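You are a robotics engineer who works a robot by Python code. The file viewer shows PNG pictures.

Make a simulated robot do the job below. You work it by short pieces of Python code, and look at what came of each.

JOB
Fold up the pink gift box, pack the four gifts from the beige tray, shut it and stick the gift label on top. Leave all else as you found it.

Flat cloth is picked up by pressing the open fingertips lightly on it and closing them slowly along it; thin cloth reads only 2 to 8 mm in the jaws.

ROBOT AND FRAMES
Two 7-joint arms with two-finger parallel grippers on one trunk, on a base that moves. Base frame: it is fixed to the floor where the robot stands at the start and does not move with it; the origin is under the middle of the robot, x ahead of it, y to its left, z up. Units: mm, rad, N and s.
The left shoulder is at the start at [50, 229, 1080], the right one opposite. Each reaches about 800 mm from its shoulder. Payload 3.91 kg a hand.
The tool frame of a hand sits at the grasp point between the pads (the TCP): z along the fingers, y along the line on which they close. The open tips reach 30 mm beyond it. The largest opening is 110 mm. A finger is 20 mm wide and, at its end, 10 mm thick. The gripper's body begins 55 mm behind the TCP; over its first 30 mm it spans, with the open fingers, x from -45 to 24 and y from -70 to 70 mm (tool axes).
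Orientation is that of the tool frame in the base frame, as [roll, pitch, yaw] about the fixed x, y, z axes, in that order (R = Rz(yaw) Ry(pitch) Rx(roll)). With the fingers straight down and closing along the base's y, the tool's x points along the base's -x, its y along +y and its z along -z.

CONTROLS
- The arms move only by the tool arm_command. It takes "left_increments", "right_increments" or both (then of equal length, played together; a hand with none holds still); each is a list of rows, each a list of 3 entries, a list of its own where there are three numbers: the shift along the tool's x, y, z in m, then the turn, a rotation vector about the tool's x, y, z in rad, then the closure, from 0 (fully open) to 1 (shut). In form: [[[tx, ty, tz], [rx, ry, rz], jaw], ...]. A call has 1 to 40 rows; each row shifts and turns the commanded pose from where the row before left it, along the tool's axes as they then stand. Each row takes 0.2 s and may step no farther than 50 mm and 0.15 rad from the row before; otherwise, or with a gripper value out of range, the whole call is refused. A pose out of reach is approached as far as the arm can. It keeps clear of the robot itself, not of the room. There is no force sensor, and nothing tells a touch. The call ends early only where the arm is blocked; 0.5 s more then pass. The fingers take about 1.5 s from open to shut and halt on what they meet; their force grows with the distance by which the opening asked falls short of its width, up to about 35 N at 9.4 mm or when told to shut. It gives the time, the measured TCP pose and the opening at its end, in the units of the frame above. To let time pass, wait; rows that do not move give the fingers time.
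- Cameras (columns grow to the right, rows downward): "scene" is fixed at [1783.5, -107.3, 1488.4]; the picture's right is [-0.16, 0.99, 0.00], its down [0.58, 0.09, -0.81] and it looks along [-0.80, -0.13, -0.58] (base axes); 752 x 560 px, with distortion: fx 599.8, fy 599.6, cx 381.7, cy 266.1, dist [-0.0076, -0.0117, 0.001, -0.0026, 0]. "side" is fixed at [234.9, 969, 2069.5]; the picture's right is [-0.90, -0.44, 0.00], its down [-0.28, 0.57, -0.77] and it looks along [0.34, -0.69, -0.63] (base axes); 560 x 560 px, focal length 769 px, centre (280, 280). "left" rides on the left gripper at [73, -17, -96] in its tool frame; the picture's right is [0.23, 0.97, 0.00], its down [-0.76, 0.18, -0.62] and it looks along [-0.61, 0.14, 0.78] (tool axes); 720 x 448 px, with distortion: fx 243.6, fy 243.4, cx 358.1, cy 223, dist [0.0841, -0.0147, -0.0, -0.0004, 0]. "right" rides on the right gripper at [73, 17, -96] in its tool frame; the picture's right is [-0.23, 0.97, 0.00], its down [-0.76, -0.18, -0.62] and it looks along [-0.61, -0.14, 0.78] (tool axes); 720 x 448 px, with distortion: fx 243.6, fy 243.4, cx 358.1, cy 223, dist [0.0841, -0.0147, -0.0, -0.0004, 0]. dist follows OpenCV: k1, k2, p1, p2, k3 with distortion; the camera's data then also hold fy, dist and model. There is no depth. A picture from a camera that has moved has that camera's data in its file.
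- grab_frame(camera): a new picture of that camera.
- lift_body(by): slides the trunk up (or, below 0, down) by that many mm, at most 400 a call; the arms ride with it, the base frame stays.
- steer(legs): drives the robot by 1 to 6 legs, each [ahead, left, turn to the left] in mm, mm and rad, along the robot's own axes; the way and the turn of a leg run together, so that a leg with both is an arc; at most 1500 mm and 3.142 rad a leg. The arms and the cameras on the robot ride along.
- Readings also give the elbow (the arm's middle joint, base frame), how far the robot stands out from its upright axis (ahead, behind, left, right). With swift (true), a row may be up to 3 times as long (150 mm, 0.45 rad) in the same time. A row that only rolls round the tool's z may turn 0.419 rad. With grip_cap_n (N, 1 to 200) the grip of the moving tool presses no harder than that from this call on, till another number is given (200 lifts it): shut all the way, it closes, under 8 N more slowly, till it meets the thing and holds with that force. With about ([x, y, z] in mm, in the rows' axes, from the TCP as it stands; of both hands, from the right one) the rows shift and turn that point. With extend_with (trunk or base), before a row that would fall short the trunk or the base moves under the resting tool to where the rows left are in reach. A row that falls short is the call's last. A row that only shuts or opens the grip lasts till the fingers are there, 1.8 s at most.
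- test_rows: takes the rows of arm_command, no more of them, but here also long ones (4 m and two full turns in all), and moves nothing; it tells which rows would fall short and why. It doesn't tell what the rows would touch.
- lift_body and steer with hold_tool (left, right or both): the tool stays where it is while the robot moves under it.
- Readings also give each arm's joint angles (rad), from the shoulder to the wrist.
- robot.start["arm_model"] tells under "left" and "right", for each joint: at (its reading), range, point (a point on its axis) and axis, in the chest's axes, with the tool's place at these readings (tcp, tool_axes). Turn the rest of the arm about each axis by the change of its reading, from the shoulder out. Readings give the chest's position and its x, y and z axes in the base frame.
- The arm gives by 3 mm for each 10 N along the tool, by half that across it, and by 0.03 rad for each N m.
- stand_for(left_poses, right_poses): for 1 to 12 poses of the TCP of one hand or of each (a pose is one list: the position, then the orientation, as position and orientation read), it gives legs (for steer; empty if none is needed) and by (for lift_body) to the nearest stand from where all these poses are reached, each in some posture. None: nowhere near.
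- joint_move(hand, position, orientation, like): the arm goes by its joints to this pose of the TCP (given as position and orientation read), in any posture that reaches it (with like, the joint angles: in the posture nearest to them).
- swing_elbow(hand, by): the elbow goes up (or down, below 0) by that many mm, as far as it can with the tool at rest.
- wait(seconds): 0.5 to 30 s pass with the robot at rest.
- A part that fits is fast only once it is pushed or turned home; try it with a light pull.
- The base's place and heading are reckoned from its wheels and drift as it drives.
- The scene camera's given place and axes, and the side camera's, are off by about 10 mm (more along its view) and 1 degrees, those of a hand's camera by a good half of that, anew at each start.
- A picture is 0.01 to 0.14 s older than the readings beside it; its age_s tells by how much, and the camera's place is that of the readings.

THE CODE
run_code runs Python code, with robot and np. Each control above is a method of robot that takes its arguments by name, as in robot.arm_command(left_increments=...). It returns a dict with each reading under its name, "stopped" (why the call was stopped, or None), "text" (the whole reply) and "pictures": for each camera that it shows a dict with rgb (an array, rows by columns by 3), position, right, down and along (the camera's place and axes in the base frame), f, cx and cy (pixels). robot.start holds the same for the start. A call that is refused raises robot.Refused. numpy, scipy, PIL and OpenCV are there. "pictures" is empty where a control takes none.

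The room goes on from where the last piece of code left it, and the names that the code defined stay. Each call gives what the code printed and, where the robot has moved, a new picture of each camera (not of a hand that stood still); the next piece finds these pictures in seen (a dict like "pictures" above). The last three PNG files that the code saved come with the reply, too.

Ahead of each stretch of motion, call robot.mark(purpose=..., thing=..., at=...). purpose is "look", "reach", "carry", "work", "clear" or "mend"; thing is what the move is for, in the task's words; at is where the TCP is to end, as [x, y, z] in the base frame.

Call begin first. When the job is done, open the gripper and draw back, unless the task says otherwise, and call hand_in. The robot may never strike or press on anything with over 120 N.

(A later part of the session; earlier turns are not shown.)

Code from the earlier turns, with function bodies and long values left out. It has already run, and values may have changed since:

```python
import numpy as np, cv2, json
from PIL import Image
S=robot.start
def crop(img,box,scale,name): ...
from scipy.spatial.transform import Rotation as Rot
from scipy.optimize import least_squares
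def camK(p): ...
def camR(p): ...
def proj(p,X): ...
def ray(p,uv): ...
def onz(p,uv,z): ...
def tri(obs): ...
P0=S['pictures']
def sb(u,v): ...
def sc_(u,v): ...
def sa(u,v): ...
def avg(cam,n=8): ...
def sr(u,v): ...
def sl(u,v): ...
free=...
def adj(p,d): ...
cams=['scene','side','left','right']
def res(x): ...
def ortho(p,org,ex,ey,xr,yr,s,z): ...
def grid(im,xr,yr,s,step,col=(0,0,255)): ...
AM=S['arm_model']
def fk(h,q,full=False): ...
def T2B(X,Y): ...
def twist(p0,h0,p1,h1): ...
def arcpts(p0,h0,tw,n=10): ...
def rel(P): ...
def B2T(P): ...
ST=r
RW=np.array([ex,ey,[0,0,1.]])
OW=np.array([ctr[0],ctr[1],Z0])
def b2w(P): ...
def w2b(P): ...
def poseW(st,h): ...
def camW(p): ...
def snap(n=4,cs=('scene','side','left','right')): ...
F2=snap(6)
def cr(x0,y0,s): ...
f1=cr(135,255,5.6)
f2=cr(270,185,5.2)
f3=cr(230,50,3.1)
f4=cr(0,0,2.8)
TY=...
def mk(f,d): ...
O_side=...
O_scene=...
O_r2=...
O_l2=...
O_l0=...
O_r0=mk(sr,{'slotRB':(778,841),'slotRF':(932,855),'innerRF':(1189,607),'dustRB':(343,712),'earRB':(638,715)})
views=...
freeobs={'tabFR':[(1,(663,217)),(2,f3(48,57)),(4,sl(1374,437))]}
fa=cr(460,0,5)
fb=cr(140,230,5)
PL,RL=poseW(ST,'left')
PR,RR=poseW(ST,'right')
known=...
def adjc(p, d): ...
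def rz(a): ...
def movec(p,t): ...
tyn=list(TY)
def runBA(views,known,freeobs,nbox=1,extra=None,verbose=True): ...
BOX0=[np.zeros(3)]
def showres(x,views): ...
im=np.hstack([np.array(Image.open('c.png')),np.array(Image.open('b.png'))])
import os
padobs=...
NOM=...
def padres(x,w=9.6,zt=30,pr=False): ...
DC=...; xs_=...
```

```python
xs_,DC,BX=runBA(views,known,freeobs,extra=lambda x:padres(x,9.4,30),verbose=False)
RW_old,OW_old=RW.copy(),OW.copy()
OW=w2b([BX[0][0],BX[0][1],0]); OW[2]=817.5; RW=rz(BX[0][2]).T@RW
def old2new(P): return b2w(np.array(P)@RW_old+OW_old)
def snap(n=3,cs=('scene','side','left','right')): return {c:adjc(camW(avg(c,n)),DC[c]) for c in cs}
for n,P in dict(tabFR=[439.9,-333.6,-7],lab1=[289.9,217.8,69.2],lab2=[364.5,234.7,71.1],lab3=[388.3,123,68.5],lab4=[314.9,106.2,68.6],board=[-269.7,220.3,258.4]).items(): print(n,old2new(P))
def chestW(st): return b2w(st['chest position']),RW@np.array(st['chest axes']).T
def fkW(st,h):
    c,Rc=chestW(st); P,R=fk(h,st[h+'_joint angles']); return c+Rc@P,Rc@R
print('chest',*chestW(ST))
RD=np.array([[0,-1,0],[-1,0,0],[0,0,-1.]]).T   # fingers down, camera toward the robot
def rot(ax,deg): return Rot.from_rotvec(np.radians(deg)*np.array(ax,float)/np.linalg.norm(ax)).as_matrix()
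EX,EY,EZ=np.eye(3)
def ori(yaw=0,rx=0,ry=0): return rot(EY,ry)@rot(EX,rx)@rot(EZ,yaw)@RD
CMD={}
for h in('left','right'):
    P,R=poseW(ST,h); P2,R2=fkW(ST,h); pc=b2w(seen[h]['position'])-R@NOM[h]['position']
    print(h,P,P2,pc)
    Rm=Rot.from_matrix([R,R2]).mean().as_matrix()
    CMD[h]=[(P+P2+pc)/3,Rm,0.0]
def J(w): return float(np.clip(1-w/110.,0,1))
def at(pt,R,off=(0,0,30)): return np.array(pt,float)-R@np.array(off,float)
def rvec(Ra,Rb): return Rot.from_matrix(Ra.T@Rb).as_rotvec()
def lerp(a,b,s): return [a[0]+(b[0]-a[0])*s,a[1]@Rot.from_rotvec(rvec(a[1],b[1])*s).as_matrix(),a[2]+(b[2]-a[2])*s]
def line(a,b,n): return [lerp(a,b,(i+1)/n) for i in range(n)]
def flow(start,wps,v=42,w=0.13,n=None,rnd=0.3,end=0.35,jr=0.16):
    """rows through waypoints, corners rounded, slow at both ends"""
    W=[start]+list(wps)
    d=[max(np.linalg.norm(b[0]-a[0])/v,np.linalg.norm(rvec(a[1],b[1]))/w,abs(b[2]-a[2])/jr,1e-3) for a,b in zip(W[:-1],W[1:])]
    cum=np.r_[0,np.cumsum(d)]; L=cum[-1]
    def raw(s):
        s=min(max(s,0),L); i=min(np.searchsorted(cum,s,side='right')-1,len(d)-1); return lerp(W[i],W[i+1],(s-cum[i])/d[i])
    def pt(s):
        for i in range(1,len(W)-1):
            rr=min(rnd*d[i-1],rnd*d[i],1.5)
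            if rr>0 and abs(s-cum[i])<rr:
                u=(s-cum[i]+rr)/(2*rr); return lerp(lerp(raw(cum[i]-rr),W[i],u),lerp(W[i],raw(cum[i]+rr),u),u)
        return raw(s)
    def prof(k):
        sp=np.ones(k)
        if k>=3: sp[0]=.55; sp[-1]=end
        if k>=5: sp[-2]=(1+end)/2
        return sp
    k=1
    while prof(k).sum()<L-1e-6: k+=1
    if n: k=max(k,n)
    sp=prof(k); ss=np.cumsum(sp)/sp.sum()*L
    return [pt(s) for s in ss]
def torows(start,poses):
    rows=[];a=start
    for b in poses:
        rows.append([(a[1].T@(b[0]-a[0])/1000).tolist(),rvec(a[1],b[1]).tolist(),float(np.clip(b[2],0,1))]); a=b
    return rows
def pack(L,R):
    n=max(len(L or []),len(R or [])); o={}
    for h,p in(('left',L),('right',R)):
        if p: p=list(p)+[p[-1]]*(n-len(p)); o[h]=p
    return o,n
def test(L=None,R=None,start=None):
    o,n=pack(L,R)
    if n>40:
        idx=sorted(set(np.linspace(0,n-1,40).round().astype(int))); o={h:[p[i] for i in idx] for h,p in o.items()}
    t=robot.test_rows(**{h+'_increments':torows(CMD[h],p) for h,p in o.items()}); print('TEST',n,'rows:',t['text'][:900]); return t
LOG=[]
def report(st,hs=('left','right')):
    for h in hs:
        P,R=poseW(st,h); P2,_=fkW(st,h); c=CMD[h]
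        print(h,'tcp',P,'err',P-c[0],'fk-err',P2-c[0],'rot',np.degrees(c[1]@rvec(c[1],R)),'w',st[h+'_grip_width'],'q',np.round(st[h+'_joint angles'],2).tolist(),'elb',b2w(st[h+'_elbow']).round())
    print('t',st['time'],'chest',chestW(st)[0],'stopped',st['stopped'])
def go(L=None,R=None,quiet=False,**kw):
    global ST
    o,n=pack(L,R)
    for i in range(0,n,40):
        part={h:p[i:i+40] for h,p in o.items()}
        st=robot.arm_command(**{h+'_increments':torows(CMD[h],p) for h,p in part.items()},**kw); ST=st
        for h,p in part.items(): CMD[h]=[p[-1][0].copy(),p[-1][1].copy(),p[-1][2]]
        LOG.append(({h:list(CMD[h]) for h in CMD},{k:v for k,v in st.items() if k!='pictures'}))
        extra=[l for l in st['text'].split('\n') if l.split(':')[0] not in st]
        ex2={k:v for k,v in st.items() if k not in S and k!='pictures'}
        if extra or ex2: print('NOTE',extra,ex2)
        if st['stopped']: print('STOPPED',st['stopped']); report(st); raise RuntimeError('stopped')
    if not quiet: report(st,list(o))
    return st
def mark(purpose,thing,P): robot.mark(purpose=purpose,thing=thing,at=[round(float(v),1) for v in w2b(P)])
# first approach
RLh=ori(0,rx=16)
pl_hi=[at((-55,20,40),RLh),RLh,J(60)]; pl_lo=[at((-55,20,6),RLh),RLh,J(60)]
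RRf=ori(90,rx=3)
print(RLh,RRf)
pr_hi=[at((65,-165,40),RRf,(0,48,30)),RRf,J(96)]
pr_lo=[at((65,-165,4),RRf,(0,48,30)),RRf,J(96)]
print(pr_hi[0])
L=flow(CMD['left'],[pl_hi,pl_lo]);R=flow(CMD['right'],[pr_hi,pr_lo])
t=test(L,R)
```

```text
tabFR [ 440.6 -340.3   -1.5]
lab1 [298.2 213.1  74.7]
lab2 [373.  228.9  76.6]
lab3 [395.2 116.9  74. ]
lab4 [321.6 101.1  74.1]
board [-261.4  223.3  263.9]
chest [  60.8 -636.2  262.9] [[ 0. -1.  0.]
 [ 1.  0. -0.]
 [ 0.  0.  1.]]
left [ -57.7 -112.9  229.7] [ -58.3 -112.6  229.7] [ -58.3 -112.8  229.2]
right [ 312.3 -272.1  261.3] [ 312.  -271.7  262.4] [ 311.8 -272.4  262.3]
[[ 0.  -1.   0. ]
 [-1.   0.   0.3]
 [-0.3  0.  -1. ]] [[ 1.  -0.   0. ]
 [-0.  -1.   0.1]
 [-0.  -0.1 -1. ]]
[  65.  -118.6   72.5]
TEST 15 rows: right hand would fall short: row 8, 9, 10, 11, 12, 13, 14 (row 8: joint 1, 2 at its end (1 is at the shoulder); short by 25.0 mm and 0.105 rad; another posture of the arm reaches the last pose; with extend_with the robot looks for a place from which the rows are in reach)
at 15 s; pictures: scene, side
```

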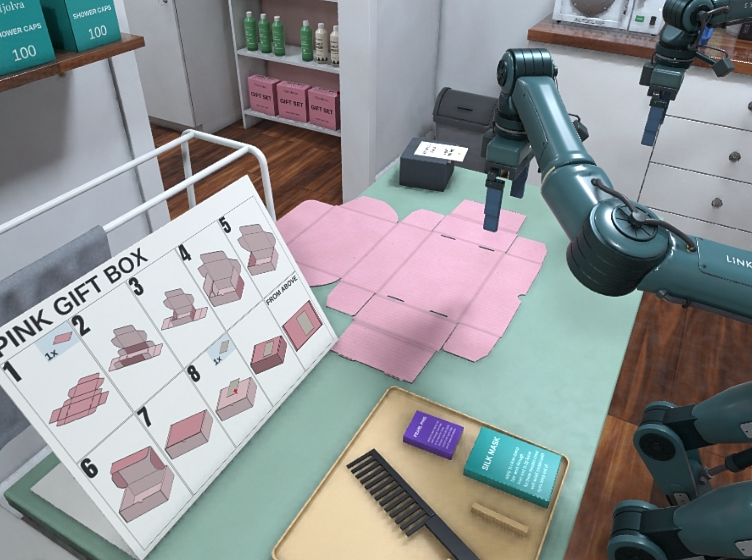

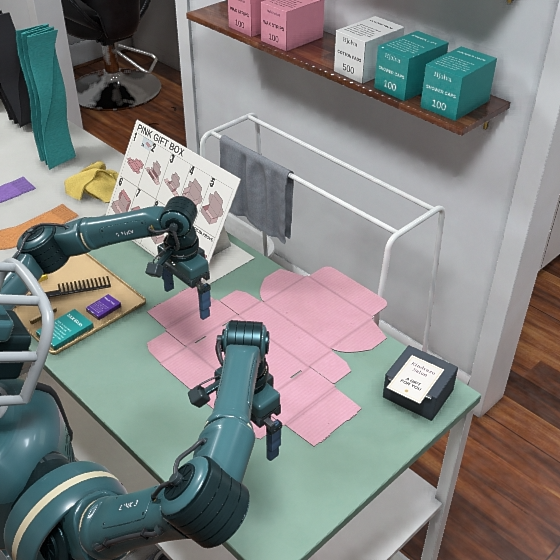

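```python
_AX={h:np.array([np.array(a)/np.linalg.norm(a) for a in AM[h]['axis']]) for h in AM}
_PT={h:np.array(AM[h]['point']) for h in AM}; _Q0={h:np.array(AM[h]['at']) for h in AM}; LIM={h:np.array(AM[h]['range']) for h in AM}
def _rod(a,t):
    K=np.array([[0,-a[2],a[1]],[a[2],0,-a[0]],[-a[1],a[0],0]]); return np.eye(3)+np.sin(t)*K+(1-np.cos(t))*K@K
def fk(h,q,full=False):
    R=np.eye(3); t=np.zeros(3); pts=np.zeros((7,3));axs=np.zeros((7,3))
    for i in range(7):
        a=_AX[h][i];p=_PT[h][i]; pts[i]=R@p+t; axs[i]=R@a; Ri=_rod(a,q[i]-_Q0[h][i]); t=R@(p-Ri@p)+t; R=R@Ri
    P=R@np.array(AM[h]['tcp'])+t; Rt=R@np.array(AM[h]['tool_axes']).T
    return (P,Rt,pts,axs) if full else (P,Rt)
def ik(h,pose,q,chest=None,it=40,center=0.0,lim=True):
    c,Rc=chest or chestW(ST); Pt=Rc.T@(pose[0]-c); Rt=Rc.T@pose[1]; q=np.array(q,float); lo,hi=LIM[h].T
    for k in range(it):
        P,R,pts,axs=fk(h,q,True); e=np.r_[(Pt-P)/300,Rot.from_matrix(Rt@R.T).as_rotvec()]
        Jm=np.vstack([np.cross(axs,P-pts).T/300,axs.T]); Ji=Jm.T@np.linalg.inv(Jm@Jm.T+1e-4*np.eye(6)); dq=Ji@e
        if center and k<it-8:
            g=np.exp(-(q-lo)/.2)-np.exp(-(hi-q)/.2); dq+=center*(np.eye(7)-Ji@Jm)@g
        elif np.abs(e).max()<2e-4: break
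        m=np.abs(dq).max(); dq*=min(1,.3/m) if m>0 else 1
        q=q+dq
        if lim: q=np.clip(q,lo,hi)
    return q,np.linalg.norm(e[:3])*300+np.linalg.norm(e[3:])*100,c+Rc@pts[3]
def selfmotion(h,pose,q,chest=None,step=.12,n=30):
    out=[]
    for sg in(1,-1):
        qq=ik(h,pose,q,chest,lim=False)[0]; prev=None; lst=[]
        for k in range(n):
            P,R,pts,axs=fk(h,qq,True); Jm=np.vstack([np.cross(axs,P-pts).T/300,axs.T]); nv=np.linalg.svd(Jm)[2][-1]
            nv=nv*(sg*np.sign(nv[2]) if prev is None else np.sign(nv@prev)); prev=nv
            qq,e,el=ik(h,pose,qq+step*nv,chest,lim=False); lst.append((qq,el,min((qq-LIM[h][:,0]).min(),(LIM[h][:,1]-qq).min())))
        out=lst[::-1]+out if sg==-1 else lst
    return out
for h in('right','left'):
    print(h)
    for q,el,m in selfmotion(h,CMD[h],ST[h+'_joint angles'],step=.3,n=14): print(np.round(q,2).tolist(),el.round(),round(m,2))
```

```text
right
[-0.87, 4.04, -1.38, 1.98, 1.03, 1.73, -4.22] [  60. -425.  394.] -1.48
[-0.7, 4.01, -1.17, 1.98, 0.97, 1.64, -4.16] [  66. -442.  421.] -1.45
[-0.55, 3.95, -0.97, 1.98, 0.89, 1.54, -4.08] [  77. -460.  450.] -1.39
[-0.41, 3.87, -0.78, 1.98, 0.8, 1.44, -3.99] [  95. -478.  479.] -1.3
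[-0.29, 3.76, -0.61, 1.98, 0.69, 1.34, -3.89] [ 120. -497.  507.] -1.2
[-0.2, 3.63, -0.46, 1.98, 0.56, 1.25, -3.76] [ 152. -514.  531.] -1.07
[-0.14, 3.49, -0.33, 1.98, 0.41, 1.18, -3.61] [ 189. -528.  551.] -0.93
[-0.1, 3.35, -0.22, 1.98, 0.25, 1.13, -3.45] [ 230. -539.  564.] -0.79
[-0.07, 3.21, -0.11, 1.98, 0.08, 1.1, -3.29] [ 273. -546.  570.] -0.64
[-0.06, 3.06, -0.01, 1.98, -0.09, 1.1, -3.12] [ 316. -549.  570.] -0.5
[-0.07, 2.91, 0.09, 1.98, -0.26, 1.13, -2.95] [ 359. -548.  563.] -0.35
[-0.09, 2.77, 0.2, 1.98, -0.42, 1.18, -2.79] [ 401. -542.  550.] -0.2
[-0.14, 2.62, 0.33, 1.98, -0.57, 1.25, -2.64] [ 440. -533.  529.] -0.05
[-0.21, 2.48, 0.47, 1.98, -0.7, 1.35, -2.51] [ 474. -520.  504.] 0.09
[-0.44, 2.26, 0.83, 1.98, -0.9, 1.55, -2.32] [ 521. -488.  446.] 0.31
[-0.59, 2.19, 1.03, 1.98, -0.98, 1.65, -2.24] [ 534. -473.  418.] 0.36
[-0.76, 2.15, 1.24, 1.98, -1.04, 1.74, -2.19] [ 541. -458.  392.] 0.27
[-0.93, 2.12, 1.45, 1.98, -1.09, 1.82, -2.14] [ 544. -444.  368.] 0.18
[-1.11, 2.12, 1.67, 1.98, -1.14, 1.91, -2.09] [ 545. -429.  344.] 0.04
[-1.29, 2.14, 1.88, 1.98, -1.18, 2.0, -2.05] [ 542. -415.  320.] -0.13
[-1.46, 2.18, 2.09, 1.98, -1.23, 2.1, -2.01] [ 535. -399.  295.] -0.3
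[-1.61, 2.25, 2.3, 1.98, -1.28, 2.21, -1.96] [ 523. -382.  268.] -0.46
[-1.75, 2.35, 2.49, 1.98, -1.33, 2.35, -1.92] [ 503. -363.  239.] -0.6
[-1.86, 2.48, 2.67, 1.98, -1.39, 2.5, -1.87] [ 475. -344.  210.] -0.7
[-1.93, 2.63, 2.83, 1.98, -1.46, 2.67, -1.82] [ 438. -326.  184.] -0.78
[-1.98, 2.8, 2.96, 1.98, -1.54, 2.84, -1.79] [ 393. -311.  165.] -0.84
[-2.0, 2.95, 3.07, 1.98, -1.67, 3.0, -1.82] [ 350. -302.  155.] -0.99
[-2.0, 3.02, 3.12, 1.98, -1.83, 3.07, -1.94] [ 330. -300.  153.] -1.06
left
[2.39, -0.67, -3.81, 1.3, 0.9, 1.48, -3.45] [  17. -403.  435.] -1.25
[2.46, -0.58, -3.62, 1.3, 0.74, 1.4, -3.37] [  -5. -406.  458.] -1.05
[2.51, -0.47, -3.44, 1.3, 0.57, 1.32, -3.28] [ -31. -406.  477.] -0.88
[2.54, -0.36, -3.27, 1.3, 0.39, 1.27, -3.17] [ -60. -404.  492.] -0.71
[2.55, -0.25, -3.12, 1.3, 0.2, 1.23, -3.05] [ -91. -400.  501.] -0.55
[2.54, -0.13, -2.97, 1.3, 0.01, 1.22, -2.92] [-122. -394.  504.] -0.4
[2.51, -0.02, -2.81, 1.3, -0.19, 1.23, -2.8] [-153. -386.  501.] -0.25
[2.46, 0.08, -2.66, 1.3, -0.38, 1.26, -2.68] [-183. -376.  493.] -0.09
[2.4, 0.18, -2.49, 1.3, -0.56, 1.32, -2.57] [-211. -365.  478.] 0.07
[2.32, 0.27, -2.32, 1.3, -0.73, 1.39, -2.47] [-234. -353.  459.] 0.25
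[2.22, 0.34, -2.14, 1.3, -0.9, 1.48, -2.39] [-253. -341.  435.] 0.43
[2.11, 0.39, -1.94, 1.3, -1.05, 1.57, -2.32] [-267. -329.  409.] 0.43
[2.0, 0.42, -1.74, 1.3, -1.2, 1.68, -2.27] [-275. -317.  380.] 0.33
[1.87, 0.43, -1.54, 1.3, -1.34, 1.79, -2.24] [-277. -307.  350.] 0.22
[1.64, 0.38, -1.15, 1.3, -1.63, 2.02, -2.22] [-263. -290.  290.] -0.01
[1.53, 0.32, -0.96, 1.3, -1.79, 2.14, -2.24] [-248. -285.  263.] -0.13
[1.44, 0.25, -0.78, 1.3, -1.97, 2.25, -2.28] [-229. -281.  238.] -0.24
[1.37, 0.17, -0.62, 1.3, -2.16, 2.35, -2.35] [-206. -280.  218.] -0.34
[1.32, 0.08, -0.48, 1.3, -2.36, 2.43, -2.45] [-181. -280.  203.] -0.42
[1.28, -0.01, -0.35, 1.3, -2.58, 2.49, -2.57] [-157. -282.  192.] -0.48
[1.26, -0.09, -0.23, 1.3, -2.8, 2.53, -2.7] [-134. -286.  186.] -0.52
[1.24, -0.17, -0.13, 1.3, -3.02, 2.54, -2.84] [-111. -290.  183.] -0.54
[1.23, -0.25, -0.02, 1.3, -3.25, 2.55, -2.99] [ -90. -295.  183.] -0.54
[1.24, -0.33, 0.09, 1.3, -3.47, 2.53, -3.13] [ -68. -301.  186.] -0.61
[1.25, -0.41, 0.21, 1.3, -3.69, 2.49, -3.27] [ -46. -308.  192.] -0.83
[1.28, -0.5, 0.34, 1.3, -3.91, 2.43, -3.38] [ -23. -317.  202.] -1.04
[1.32, -0.59, 0.5, 1.3, -4.1, 2.36, -3.48] [  -2. -326.  216.] -1.24
[1.39, -0.67, 0.67, 1.3, -4.28, 2.27, -3.55] [  17. -337.  234.] -1.42
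at 15 s; pictures: none, as the robot has not moved
```

```python
def margin(h,q): return min((q-LIM[h][:,0]).min(),(LIM[h][:,1]-q).min())
BC=np.array([60,-200,0.])
def rollX(P,R,deg,piv): M=rot(EX,deg); return piv+M@(P-piv),M@R
keys={}
keys['A']=(at((65,-112,0),ori(90,3)),ori(90,3))
keys['A2']=(at((65,0,50),ori(90,3)),ori(90,3))
keys['C0']=(at(BC+(156,245,0),ori(0,15)),ori(0,15))
Rf=rot(EY,55)@ori(0,20); keys['C1']=(at(BC+(131,245,13),Rf),Rf)
Rh=rot(EY,90)@ori(0,15); keys['C2']=rollX(at(BC+(125,245,0),Rh),Rh,45,BC+(0,79,0))
Rh=rot(EY,90)@ori(0,-10); keys['C3']=rollX(at(BC+(125,245,0),Rh),Rh,90,BC+(0,79,0)); keys['C4']=rollX(at(BC+(125,245,0),Rh),Rh,120,BC+(0,79,0))
Re=ori(0,0,55); keys['Eb']=(at(BC+(170,95,45),Re),Re); keys['Ef']=(at(BC+(170,-95,45),Re),Re)
keys['F0']=(at(BC+(250,0,0),RD),RD); keys['F1']=(at(BC+(150,0,150),RD),RD); keys['F2']=(at(BC+(120,0,10),RD),RD)
keys['mid']=(at(BC+(0,-60,80),RD),RD)
Rl=ori(90,85); keys['lab']=(at((355,125,75),Rl),Rl); Rl=ori(90,80); keys['lab2']=(at(BC+(20,-45,90),Rl),Rl)
c0,Rc0=chestW(ST)
for dz in(0,80,150):
  for nm,q in(('plain',[2.1,.5,-1.9,1.3,-1.0,1.5,-2.3]),('flip',[2.1,.5,-1.9,1.3,2.1,-1.5,.8])):
    print('dz',dz,nm)
    for k,p in keys.items():
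        q,e,el=ik('right',p,q,(c0+[0,0,dz],Rc0),it=60,center=.15)
        print('  ',k,np.round(q,2).tolist(),'e',round(e),'m',round(margin('right',q),2),el.round())
```

```text
dz 0 plain
   A [1.57, 0.15, -1.72, 1.25, -1.57, 1.41, -3.0] e 61 m 0.0 [ 319. -278.  261.]
   A2 [1.58, -0.36, -1.61, 0.04, -1.54, 1.53, -3.0] e 133 m 0.0 [ 182. -296.  266.]
   C0 [1.58, -0.4, -1.52, 0.03, -1.47, 1.46, -3.0] e 255 m 0.0 [ 152. -309.  266.]
   C1 [1.78, -0.4, -1.32, 0.03, -1.29, 1.51, -3.0] e 385 m 0.0 [ 153. -315.  318.]
   C2 [2.19, -0.4, -1.12, 0.03, -1.11, 1.51, -3.0] e 547 m 0.0 [ 154. -356.  419.]
   C3 [2.22, -0.4, -1.26, 0.03, -1.26, 1.15, -3.0] e 546 m 0.0 [ 153. -363.  428.]
   C4 [2.28, -0.4, -1.74, 0.03, -1.75, 1.13, -3.0] e 670 m 0.0 [ 152. -379.  447.]
   Eb [2.26, -0.4, -1.87, 0.03, -1.89, 1.46, -3.0] e 708 m 0.0 [ 153. -378.  446.]
   Ef [2.67, -0.4, -1.88, 0.03, -1.89, 1.78, -3.0] e 849 m 0.0 [ 152. -467.  514.]
   F0 [2.75, -0.4, -1.78, 0.03, -1.79, 1.93, -3.0] e 792 m 0.0 [ 152. -487.  522.]
   F1 [2.26, -0.4, -1.74, 0.03, -1.74, 1.96, -3.0] e 382 m 0.0 [ 152. -376.  444.]
   F2 [2.22, -0.4, -1.68, 0.03, -1.68, 1.98, -3.0] e 468 m 0.0 [ 152. -369.  435.]
   mid [2.28, -0.4, -1.52, 0.03, -1.53, 2.01, -3.0] e 400 m 0.0 [ 152. -376.  443.]
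   lab [2.58, -0.4, -1.76, 0.03, -1.78, 1.85, -3.0] e 797 m 0.0 [ 152. -443.  500.]
   lab2 [2.97, -0.4, -1.48, 0.03, -1.51, 2.01, -3.0] e 737 m 0.0 [ 151. -541.  537.]
dz 0 flip
   A [1.65, 0.14, -1.84, 1.25, 1.68, -1.33, -0.48] e 0 m 0.54 [ 315. -279.  282.]
   A2 [1.59, -0.35, -1.73, 0.05, 1.72, -1.53, -1.17] e 12 m 0.02 [ 209. -288.  272.]
   C0 [1.46, -0.4, -1.62, 0.03, 1.83, -1.91, -2.1] e 505 m 0.0 [ 152. -311.  233.]
   C1 [1.2, 0.49, -1.2, 0.8, 2.13, -0.95, 0.09] e 0 m 0.73 [ 421. -323.  167.]
   C2 [0.91, 0.34, -0.42, 0.72, 2.29, -1.39, -0.81] e 0 m 0.57 [ 387. -344.   97.]
   C3 [0.8, 0.63, -0.44, 1.45, 2.12, -1.38, -1.11] e 0 m 0.63 [ 468. -394.   97.]
   C4 [0.4, 0.75, -0.23, 1.89, 2.09, -1.2, -1.54] e 0 m 0.63 [ 499. -482.   59.]
   Eb [0.95, 0.77, -0.84, 1.32, 1.99, -1.37, 0.32] e 0 m 0.64 [ 496. -391.  139.]
   Ef [0.47, 1.33, -0.69, 2.13, 2.13, -0.98, 0.4] e 0 m 0.38 [ 588. -536.  192.]
   F0 [1.3, 0.96, -1.36, 1.89, 1.42, -1.6, 0.9] e 0 m 0.41 [ 534. -401.  214.]
   F1 [1.95, 0.67, -1.71, 1.8, 1.88, -1.6, 1.11] e 0 m 0.41 [ 469. -351.  355.]
   F2 [1.71, 0.59, -1.84, 1.83, 1.63, -1.35, 1.21] e 0 m 0.66 [ 447. -322.  294.]
   mid [1.86, 0.27, -1.75, 1.84, 1.82, -1.4, 1.52] e 0 m 0.61 [ 355. -295.  346.]
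   lab [1.45, 0.68, -1.95, 1.2, -0.47, -0.62, 0.7] e 0 m 0.62 [ 472. -338.  225.]
   lab2 [0.38, 0.23, -1.31, 2.32, -0.91, -1.67, -0.57] e 0 m 0.19 [ 342. -470.  -20.]
dz 80 plain
   A [1.49, 0.1, -1.87, 1.17, -1.57, 1.23, -3.0] e 63 m 0.0 [ 305. -279.  312.]
   A2 [1.46, -0.23, -1.69, 0.33, -1.53, 1.4, -3.0] e 155 m 0.0 [ 155. -311.  304.]
   C0 [1.39, 0.16, -1.71, 0.59, -1.66, 1.09, -2.66] e 0 m 0.34 [ 321. -284.  284.]
   C1 [0.99, 0.25, -0.56, 0.51, -1.53, 1.11, -3.0] e 26 m 0.0 [ 358. -325.  192.]
   C2 [1.0, 0.16, 0.12, 0.23, -1.41, 1.64, -3.0] e 126 m 0.0 [ 342. -323.  189.]
   C3 [0.6, 0.2, 0.1, 1.36, -1.55, 1.78, -3.0] e 133 m 0.0 [ 356. -401.  104.]
   C4 [0.26, 0.14, 0.23, 1.78, -1.56, 1.76, -3.0] e 176 m 0.0 [ 339. -489.   52.]
   Eb [0.69, 0.53, -0.43, 1.2, -1.52, 1.53, -2.94] e 0 m 0.06 [ 442. -403.  145.]
   Ef [-0.02, 0.84, -0.16, 2.01, -1.42, 1.33, -2.75] e 0 m 0.25 [ 520. -573.  134.]
   F0 [0.95, 0.89, -1.16, 1.81, -1.96, 1.57, -2.3] e 0 m 0.43 [ 521. -415.  227.]
   F1 [1.66, 0.7, -1.59, 1.86, -1.5, 1.58, -1.99] e 0 m 0.42 [ 476. -340.  365.]
   F2 [1.45, 0.58, -1.77, 1.76, -1.73, 1.33, -1.93] e 0 m 0.68 [ 445. -321.  305.]
   mid [1.61, 0.27, -1.75, 1.83, -1.58, 1.4, -1.58] e 0 m 0.61 [ 355. -284.  352.]
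   lab [1.58, 0.28, -2.57, 1.08, -2.86, 0.85, -1.73] e 104 m 0.0 [ 368. -287.  329.]
   lab2 [1.71, -0.37, -2.52, 2.15, -2.61, 2.01, -1.86] e 5 m 0.0 [ 170. -302.  367.]
dz 80 flip
   A [1.48, 0.11, -1.86, 1.17, 1.56, -1.24, -0.49] e 0 m 0.51 [ 306. -279.  310.]
   A2 [1.44, -0.36, -1.72, 0.03, 1.66, -1.4, -1.18] e 16 m 0.0 [ 207. -290.  309.]
   C0 [1.57, 0.32, -2.13, 1.01, 1.66, -0.68, -3.0] e 264 m 0.0 [ 372. -288.  338.]
   C1 [1.01, 0.27, -0.66, 0.51, -1.44, 1.09, -3.0] e 26 m 0.0 [ 363. -324.  196.]
   C2 [0.98, 0.16, 0.09, 0.28, -1.38, 1.63, -3.0] e 125 m 0.0 [ 342. -327.  182.]
   C3 [0.6, 0.2, 0.1, 1.36, -1.55, 1.78, -3.0] e 133 m 0.0 [ 356. -401.  104.]
   C4 [0.26, 0.14, 0.23, 1.78, -1.56, 1.76, -3.0] e 176 m 0.0 [ 339. -489.   52.]
   Eb [0.69, 0.53, -0.43, 1.2, -1.52, 1.53, -2.94] e 0 m 0.06 [ 442. -403.  145.]
   Ef [-0.02, 0.84, -0.16, 2.01, -1.42, 1.33, -2.75] e 0 m 0.25 [ 520. -573.  134.]
   F0 [0.95, 0.89, -1.16, 1.81, -1.96, 1.57, -2.3] e 0 m 0.43 [ 521. -415.  227.]
   F1 [1.66, 0.7, -1.59, 1.86, -1.5, 1.58, -1.99] e 0 m 0.42 [ 476. -340.  365.]
   F2 [1.45, 0.58, -1.77, 1.76, -1.73, 1.33, -1.93] e 0 m 0.68 [ 445. -321.  305.]
   mid [1.61, 0.27, -1.75, 1.83, -1.58, 1.4, -1.58] e 0 m 0.61 [ 355. -284.  352.]
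   lab [1.58, 0.28, -2.57, 1.08, -2.86, 0.85, -1.73] e 104 m 0.0 [ 368. -287.  329.]
   lab2 [1.71, -0.37, -2.52, 2.15, -2.61, 2.01, -1.86] e 5 m 0.0 [ 170. -302.  367.]
dz 150 plain
   A [1.38, 0.04, -1.96, 1.03, -1.58, 1.1, -3.0] e 68 m 0.0 [ 285. -284.  347.]
   A2 [1.31, -0.33, -1.76, 0.16, -1.52, 1.33, -3.0] e 170 m 0.0 [ 196. -302.  335.]
   C0 [1.26, 0.02, -1.72, 0.31, -1.61, 0.97, -2.81] e 3 m 0.2 [ 251. -297.  311.]
   C1 [1.15, 0.05, -0.7, 0.03, -1.24, 1.13, -3.0] e 82 m 0.0 [ 323. -314.  270.]
   C2 [2.97, -0.4, -0.67, 0.03, -1.24, 2.01, -3.0] e 1009 m 0.0 [ 158. -554.  692.]
   C3 [2.97, -0.4, -0.74, 0.03, -1.33, 1.72, -3.0] e 880 m 0.0 [ 157. -553.  691.]
   C4 [2.97, -0.4, -0.74, 0.03, -1.36, 1.66, -3.0] e 905 m 0.0 [ 157. -552.  691.]
   Eb [2.97, -0.4, -0.89, 0.03, -1.51, 1.57, -3.0] e 1070 m 0.0 [ 155. -550.  690.]
   Ef [2.97, -0.4, -0.99, 0.03, -1.62, 1.58, -3.0] e 1035 m 0.0 [ 154. -549.  689.]
   F0 [2.97, -0.4, -0.97, 0.03, -1.61, 1.49, -3.0] e 1105 m 0.0 [ 154. -549.  689.]
   F1 [2.97, -0.4, -1.0, 0.03, -1.65, 1.51, -3.0] e 924 m 0.0 [ 154. -549.  689.]
   F2 [2.97, -0.4, -1.05, 0.03, -1.7, 1.55, -3.0] e 1037 m 0.0 [ 153. -548.  689.]
   mid [2.97, -0.4, -1.08, 0.03, -1.74, 1.61, -3.0] e 928 m 0.0 [ 153. -548.  689.]
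   lab [2.97, -0.4, -1.05, 0.03, -1.72, 1.58, -3.0] e 1129 m 0.0 [ 153. -548.  689.]
   lab2 [2.97, -0.4, -1.04, 0.03, -1.72, 1.63, -3.0] e 937 m 0.0 [ 153. -548.  689.]
dz 150 flip
   A [1.33, 0.06, -1.86, 1.03, 1.47, -1.16, -0.54] e 0 m 0.46 [ 290. -287.  333.]
   A2 [1.36, -0.16, -1.77, 0.43, 1.61, -1.25, -0.97] e 24 m 0.24 [ 180. -306.  341.]
   C0 [1.25, -0.02, -1.71, 0.21, 1.55, -0.98, 0.28] e 37 m 0.18 [ 228. -302.  309.]
   C1 [1.0, 0.23, -0.98, 0.33, 2.11, -1.0, -0.35] e 24 m 0.3 [ 310. -309.  278.]
   C2 [0.88, 0.25, -0.53, 0.33, 2.39, -1.56, -1.18] e 41 m 0.3 [ 334. -319.  263.]
   C3 [0.64, 0.58, -0.55, 1.22, 2.14, -1.36, -1.5] e 0 m 0.64 [ 453. -417.  210.]
   C4 [0.24, 0.68, -0.36, 1.63, 2.1, -1.19, -1.99] e 0 m 0.76 [ 480. -513.  178.]
   Eb [0.8, 0.62, -0.9, 1.01, 1.96, -1.28, -0.03] e 0 m 0.73 [ 460. -394.  240.]
   Ef [0.28, 1.11, -0.82, 1.85, 2.0, -0.89, 0.09] e 0 m 0.66 [ 562. -534.  272.]
   F0 [0.88, 0.85, -1.26, 1.7, 1.1, -1.41, 0.81] e 0 m 0.6 [ 511. -416.  278.]
   F1 [1.42, 0.7, -1.52, 1.85, 1.45, -1.56, 1.15] e 0 m 0.45 [ 475. -341.  377.]
   F2 [1.22, 0.55, -1.69, 1.65, 1.23, -1.3, 1.16] e 0 m 0.7 [ 436. -332.  315.]
   mid [1.38, 0.27, -1.72, 1.78, 1.34, -1.41, 1.53] e 0 m 0.59 [ 355. -290.  351.]
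   lab [1.11, 0.4, -1.93, 0.65, -0.95, -0.62, 1.22] e 0 m 0.61 [ 397. -330.  276.]
   lab2 [0.43, 0.36, -1.59, 1.95, -0.97, -1.59, -0.01] e 0 m 0.42 [ 380. -465.  142.]
at 15 s; pictures: none, as the robot has not moved
```

```python
RRf=ori(90,rx=3)
pA=[at((85,-172,110),RRf,(0,48,30)),RRf,0]
qA,e,el=ik('right',pA,[1.7,.2,-1.9,1.3,1.7,-1.4,-.5],it=60,center=.15); print(np.round(qA,2).tolist(),e,el)
q0=np.array(ST['right_joint angles'])
for s in np.linspace(0,1,11):
    P,R,pts,_=fk('right',q0+(qA-q0)*s,True); print(round(s,1),c0+Rc0@P,(Rc0@R)[:,2],c0+Rc0@pts[3])
import inspect
print([m for m in dir(robot) if not m.startswith('_')])
```

```text
[1.88, 0.22, -1.8, 1.35, 1.85, -1.46, -0.49] 0.0004274194372973283 [ 339.9 -293.9  350.6]
0.0 [ 312.  -271.7  262.4] [-0. -0. -1.] [ 501.  -504.4  475.2]
0.1 [ 320.8 -242.4  302.8] [-0.5  0.2 -0.8] [ 546.6 -555.1  435. ]
0.2 [ 359.2 -202.1  359.4] [-0.8  0.5 -0.4] [ 579.3 -584.2  376.2]
0.3 [ 427.4 -158.6  393.1] [-0.7  0.7  0.1] [ 597.1 -585.5  310. ]
0.4 [ 487.1 -105.7  376.1] [-0.4  0.9  0.3] [ 599.1 -558.8  249.3]
0.5 [490.4 -41.1 316.9] [-0.2  0.9  0.2] [ 585.2 -509.2  205.8]
0.6 [417.7  16.  248.1] [-0.2  1.  -0. ] [ 556.5 -446.7  187.7]
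0.7 [294.9  34.9 194.3] [-0.4  0.9 -0.3] [ 514.8 -383.3  197.8]
0.8 [174.9   3.5 159. ] [-0.5  0.6 -0.6] [ 462.8 -331.1  233.8]
0.9 [101.6 -60.  139.5] [-0.3  0.3 -0.9] [ 403.5 -299.6  288.1]
1.0 [  85.  -125.6  142.5] [-0.   0.1 -1. ] [ 339.9 -293.9  350.6]
['Refused', 'start']
at 15 s; pictures: none, as the robot has not moved
```

```python
RLh=ori(0,rx=12)
def hold(p,R=RLh,w=60): return [at(p,R,(9.5,0,30)),R,J(w)]
L=flow(CMD['left'],[hold((-55,18,45)),hold((-55,18,10))],end=.3)
L+=line(L[-1],hold((-55,18,-0.7)),3)
test(L)
mark('reach','pink gift box',L[-1][0])
go(L)
print(b2w(ST['pictures']['left']['position'])-CMD['left'][1]@NOM['left']['position']-CMD['left'][0]); print(ST['text'])
```

```text
TEST 11 rows: every row is in reach
NOTE [] {"left joints allow a turn about the tool's z of": [0.349, -5.585]}
left tcp [-55.7  22.7  36.9] err [-0.7  1.7  6.3] fk-err [-0.7  0.8  5.1] rot [0.4 0.1 0. ] w 60.4 q [1.49, 0.2, -1.55, 0.78, -1.75, 1.34, -2.53] elb [-206. -277.  239.]
t 16.9 chest [  60.6 -637.   261.5] stopped None
Traceback (most recent call last):
  File "code19", line 9, in <module>
    print(b2w(ST['pictures']['left']['position'])-CMD['left'][1]@NOM['left']['position']-CMD['left'][0]); print(ST['text'])
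              ~~~~~~~~~~~~~~^^^^^^^^
KeyError: 'left'
at 17 s; pictures: scene, left, side
```

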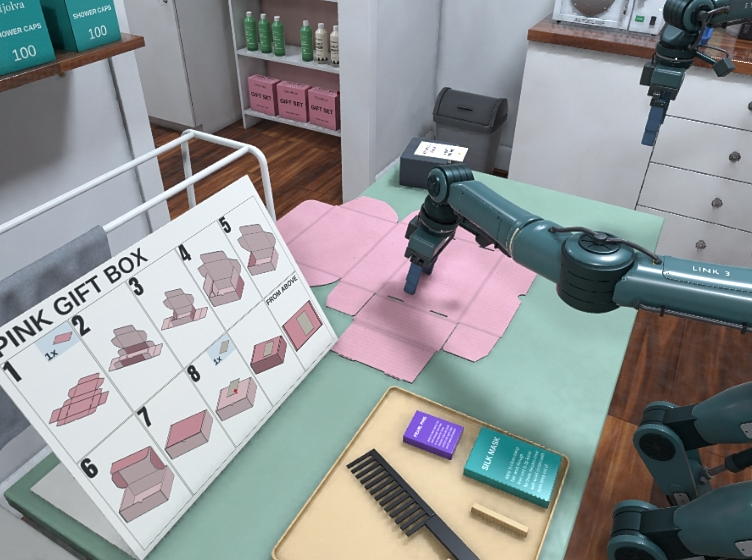

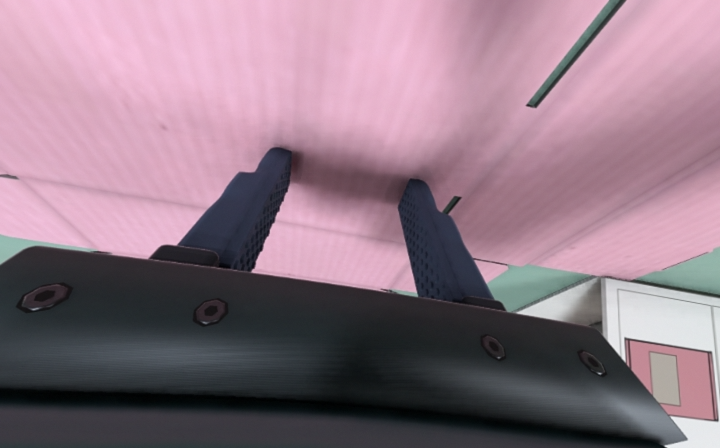

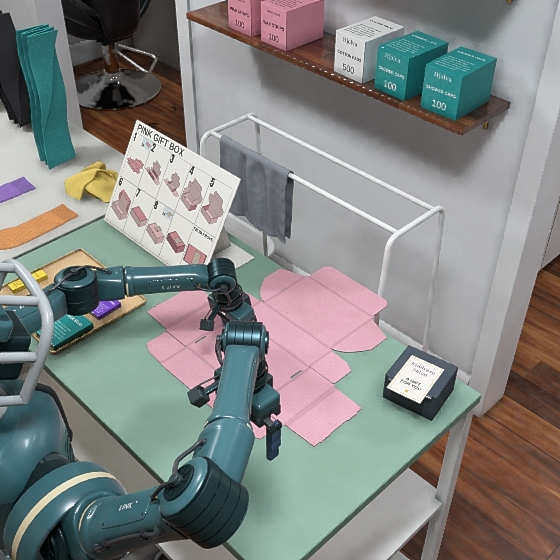

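```python
def jmove(h,pose,like):
    global ST
    Rb=RW.T@pose[1]
    st=robot.joint_move(hand=h,position=w2b(pose[0]).tolist(),orientation=Rot.from_matrix(Rb).as_euler('xyz').tolist(),like=[float(v) for v in like]); ST=st
    CMD[h]=[pose[0].copy(),pose[1].copy(),CMD[h][2]]; print(st['text']); report(st); return st
pA=[at((85,-172,80),RRf,(0,48,30)),RRf,0]
qA,e,el=ik('right',pA,qA,it=60,center=.15)
mark('reach','front wall of the pink gift box',pA[0])
try: jmove('right',pA,qA)
except robot.Refused as ex_: print('refused',ex_)
```

```text
time: 23.0
left_position: [902.3, -167.5, 854.4]
left_orientation: [3.14, 0.216, 1.238]
left_grip_width: 60.4
left_joint angles: [1.491, 0.195, -1.552, 0.782, -1.752, 1.34, -2.531]
left_elbow: [1142.3, 67.0, 1056.6]
right_position: [817.5, 18.8, 931.1]
right_orientation: [-3.084, -0.001, 2.81]
right_grip_width: 109.9
right_joint angles: [1.861, 0.213, -1.869, 1.372, 1.85, -1.379, -0.482]
right_elbow: [634.8, 259.5, 1160.9]
trunk travel left (down, up): [-300.0, 203.0]
robot x, y, heading: [1008.5, 490.9, -1.91]
stands out: [689.0, 295.0, 331.0, 344.0]
chest position: [1007.3, 493.0, 1079.8]
chest axes: [[-0.3329, -0.943, 0.0011], [0.943, -0.3329, 0.0], [0.0003, 0.001, 1.0]]
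left tcp [-55.7  22.7  36.9] err [-0.7  1.7  6.3] fk-err [-0.2  2.1  5.4] rot [0.4 0.1 0. ] w 60.4 q [1.49, 0.2, -1.55, 0.78, -1.75, 1.34, -2.53] elb [-206. -277.  239.]
right tcp [  85.3 -125.6  113.6] err [0.3 0.  1.1] fk-err [0.4 0.7 0. ] rot [ 0.3 -0.1  0.1] w 109.9 q [1.86, 0.21, -1.87, 1.37, 1.85, -1.38, -0.48] elb [ 337. -293.  343.]
t 23.0 chest [  60.9 -635.8  262.3] stopped None
at 23 s; pictures: scene, right, side
```

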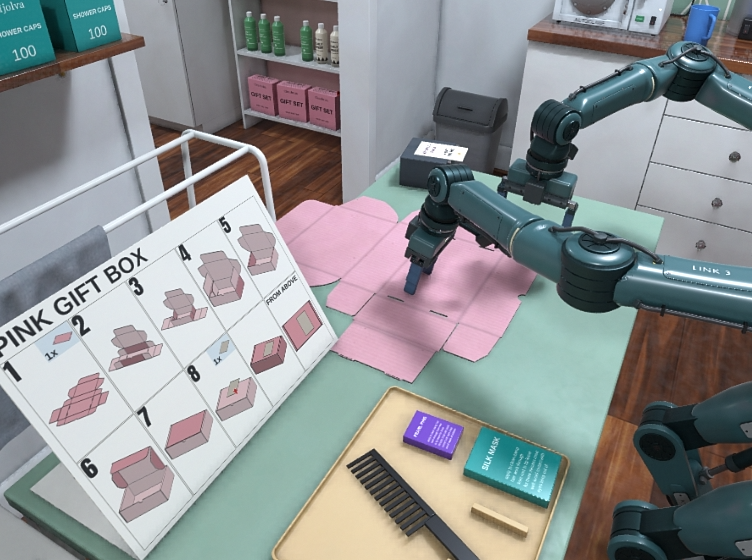

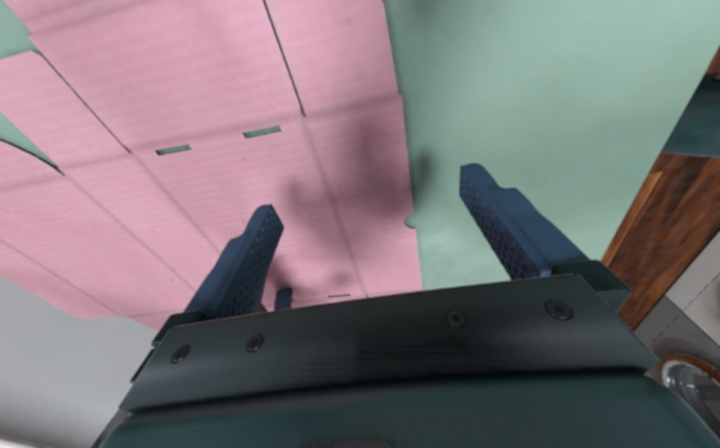

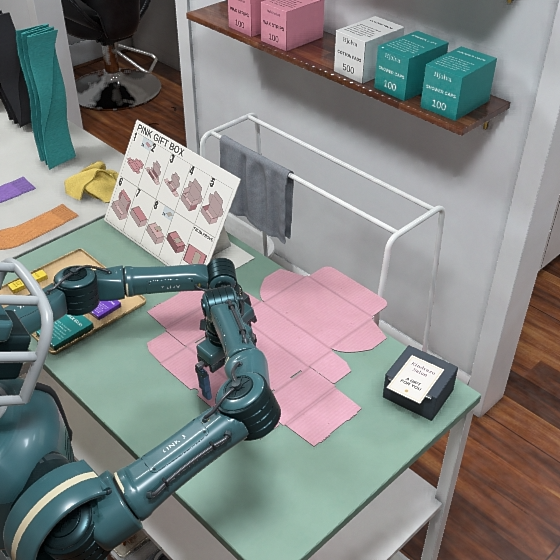

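```python
F3raw={c:camW(avg(c,5)) for c in cams}; ST3=ST
F3={c:adjc(F3raw[c],DC[c]) for c in cams}
def orthoW(p,xr,yr,s,z,step=20): return grid(ortho(p,[0,0,0],EX,EY,xr,yr,s,z),xr,yr,s,step)
crop(F3['right']['rgb'],(0,0,460,330),3.3,'a.png')
crop(F3['left']['rgb'],(400,0,720,300),4,'b.png')
Image.fromarray(orthoW(F3['right'],(-130,230),(-180,200),3.6,2.3)).save('c.png')
```

```text
at 23 s; pictures: a.png, b.png, c.png
```

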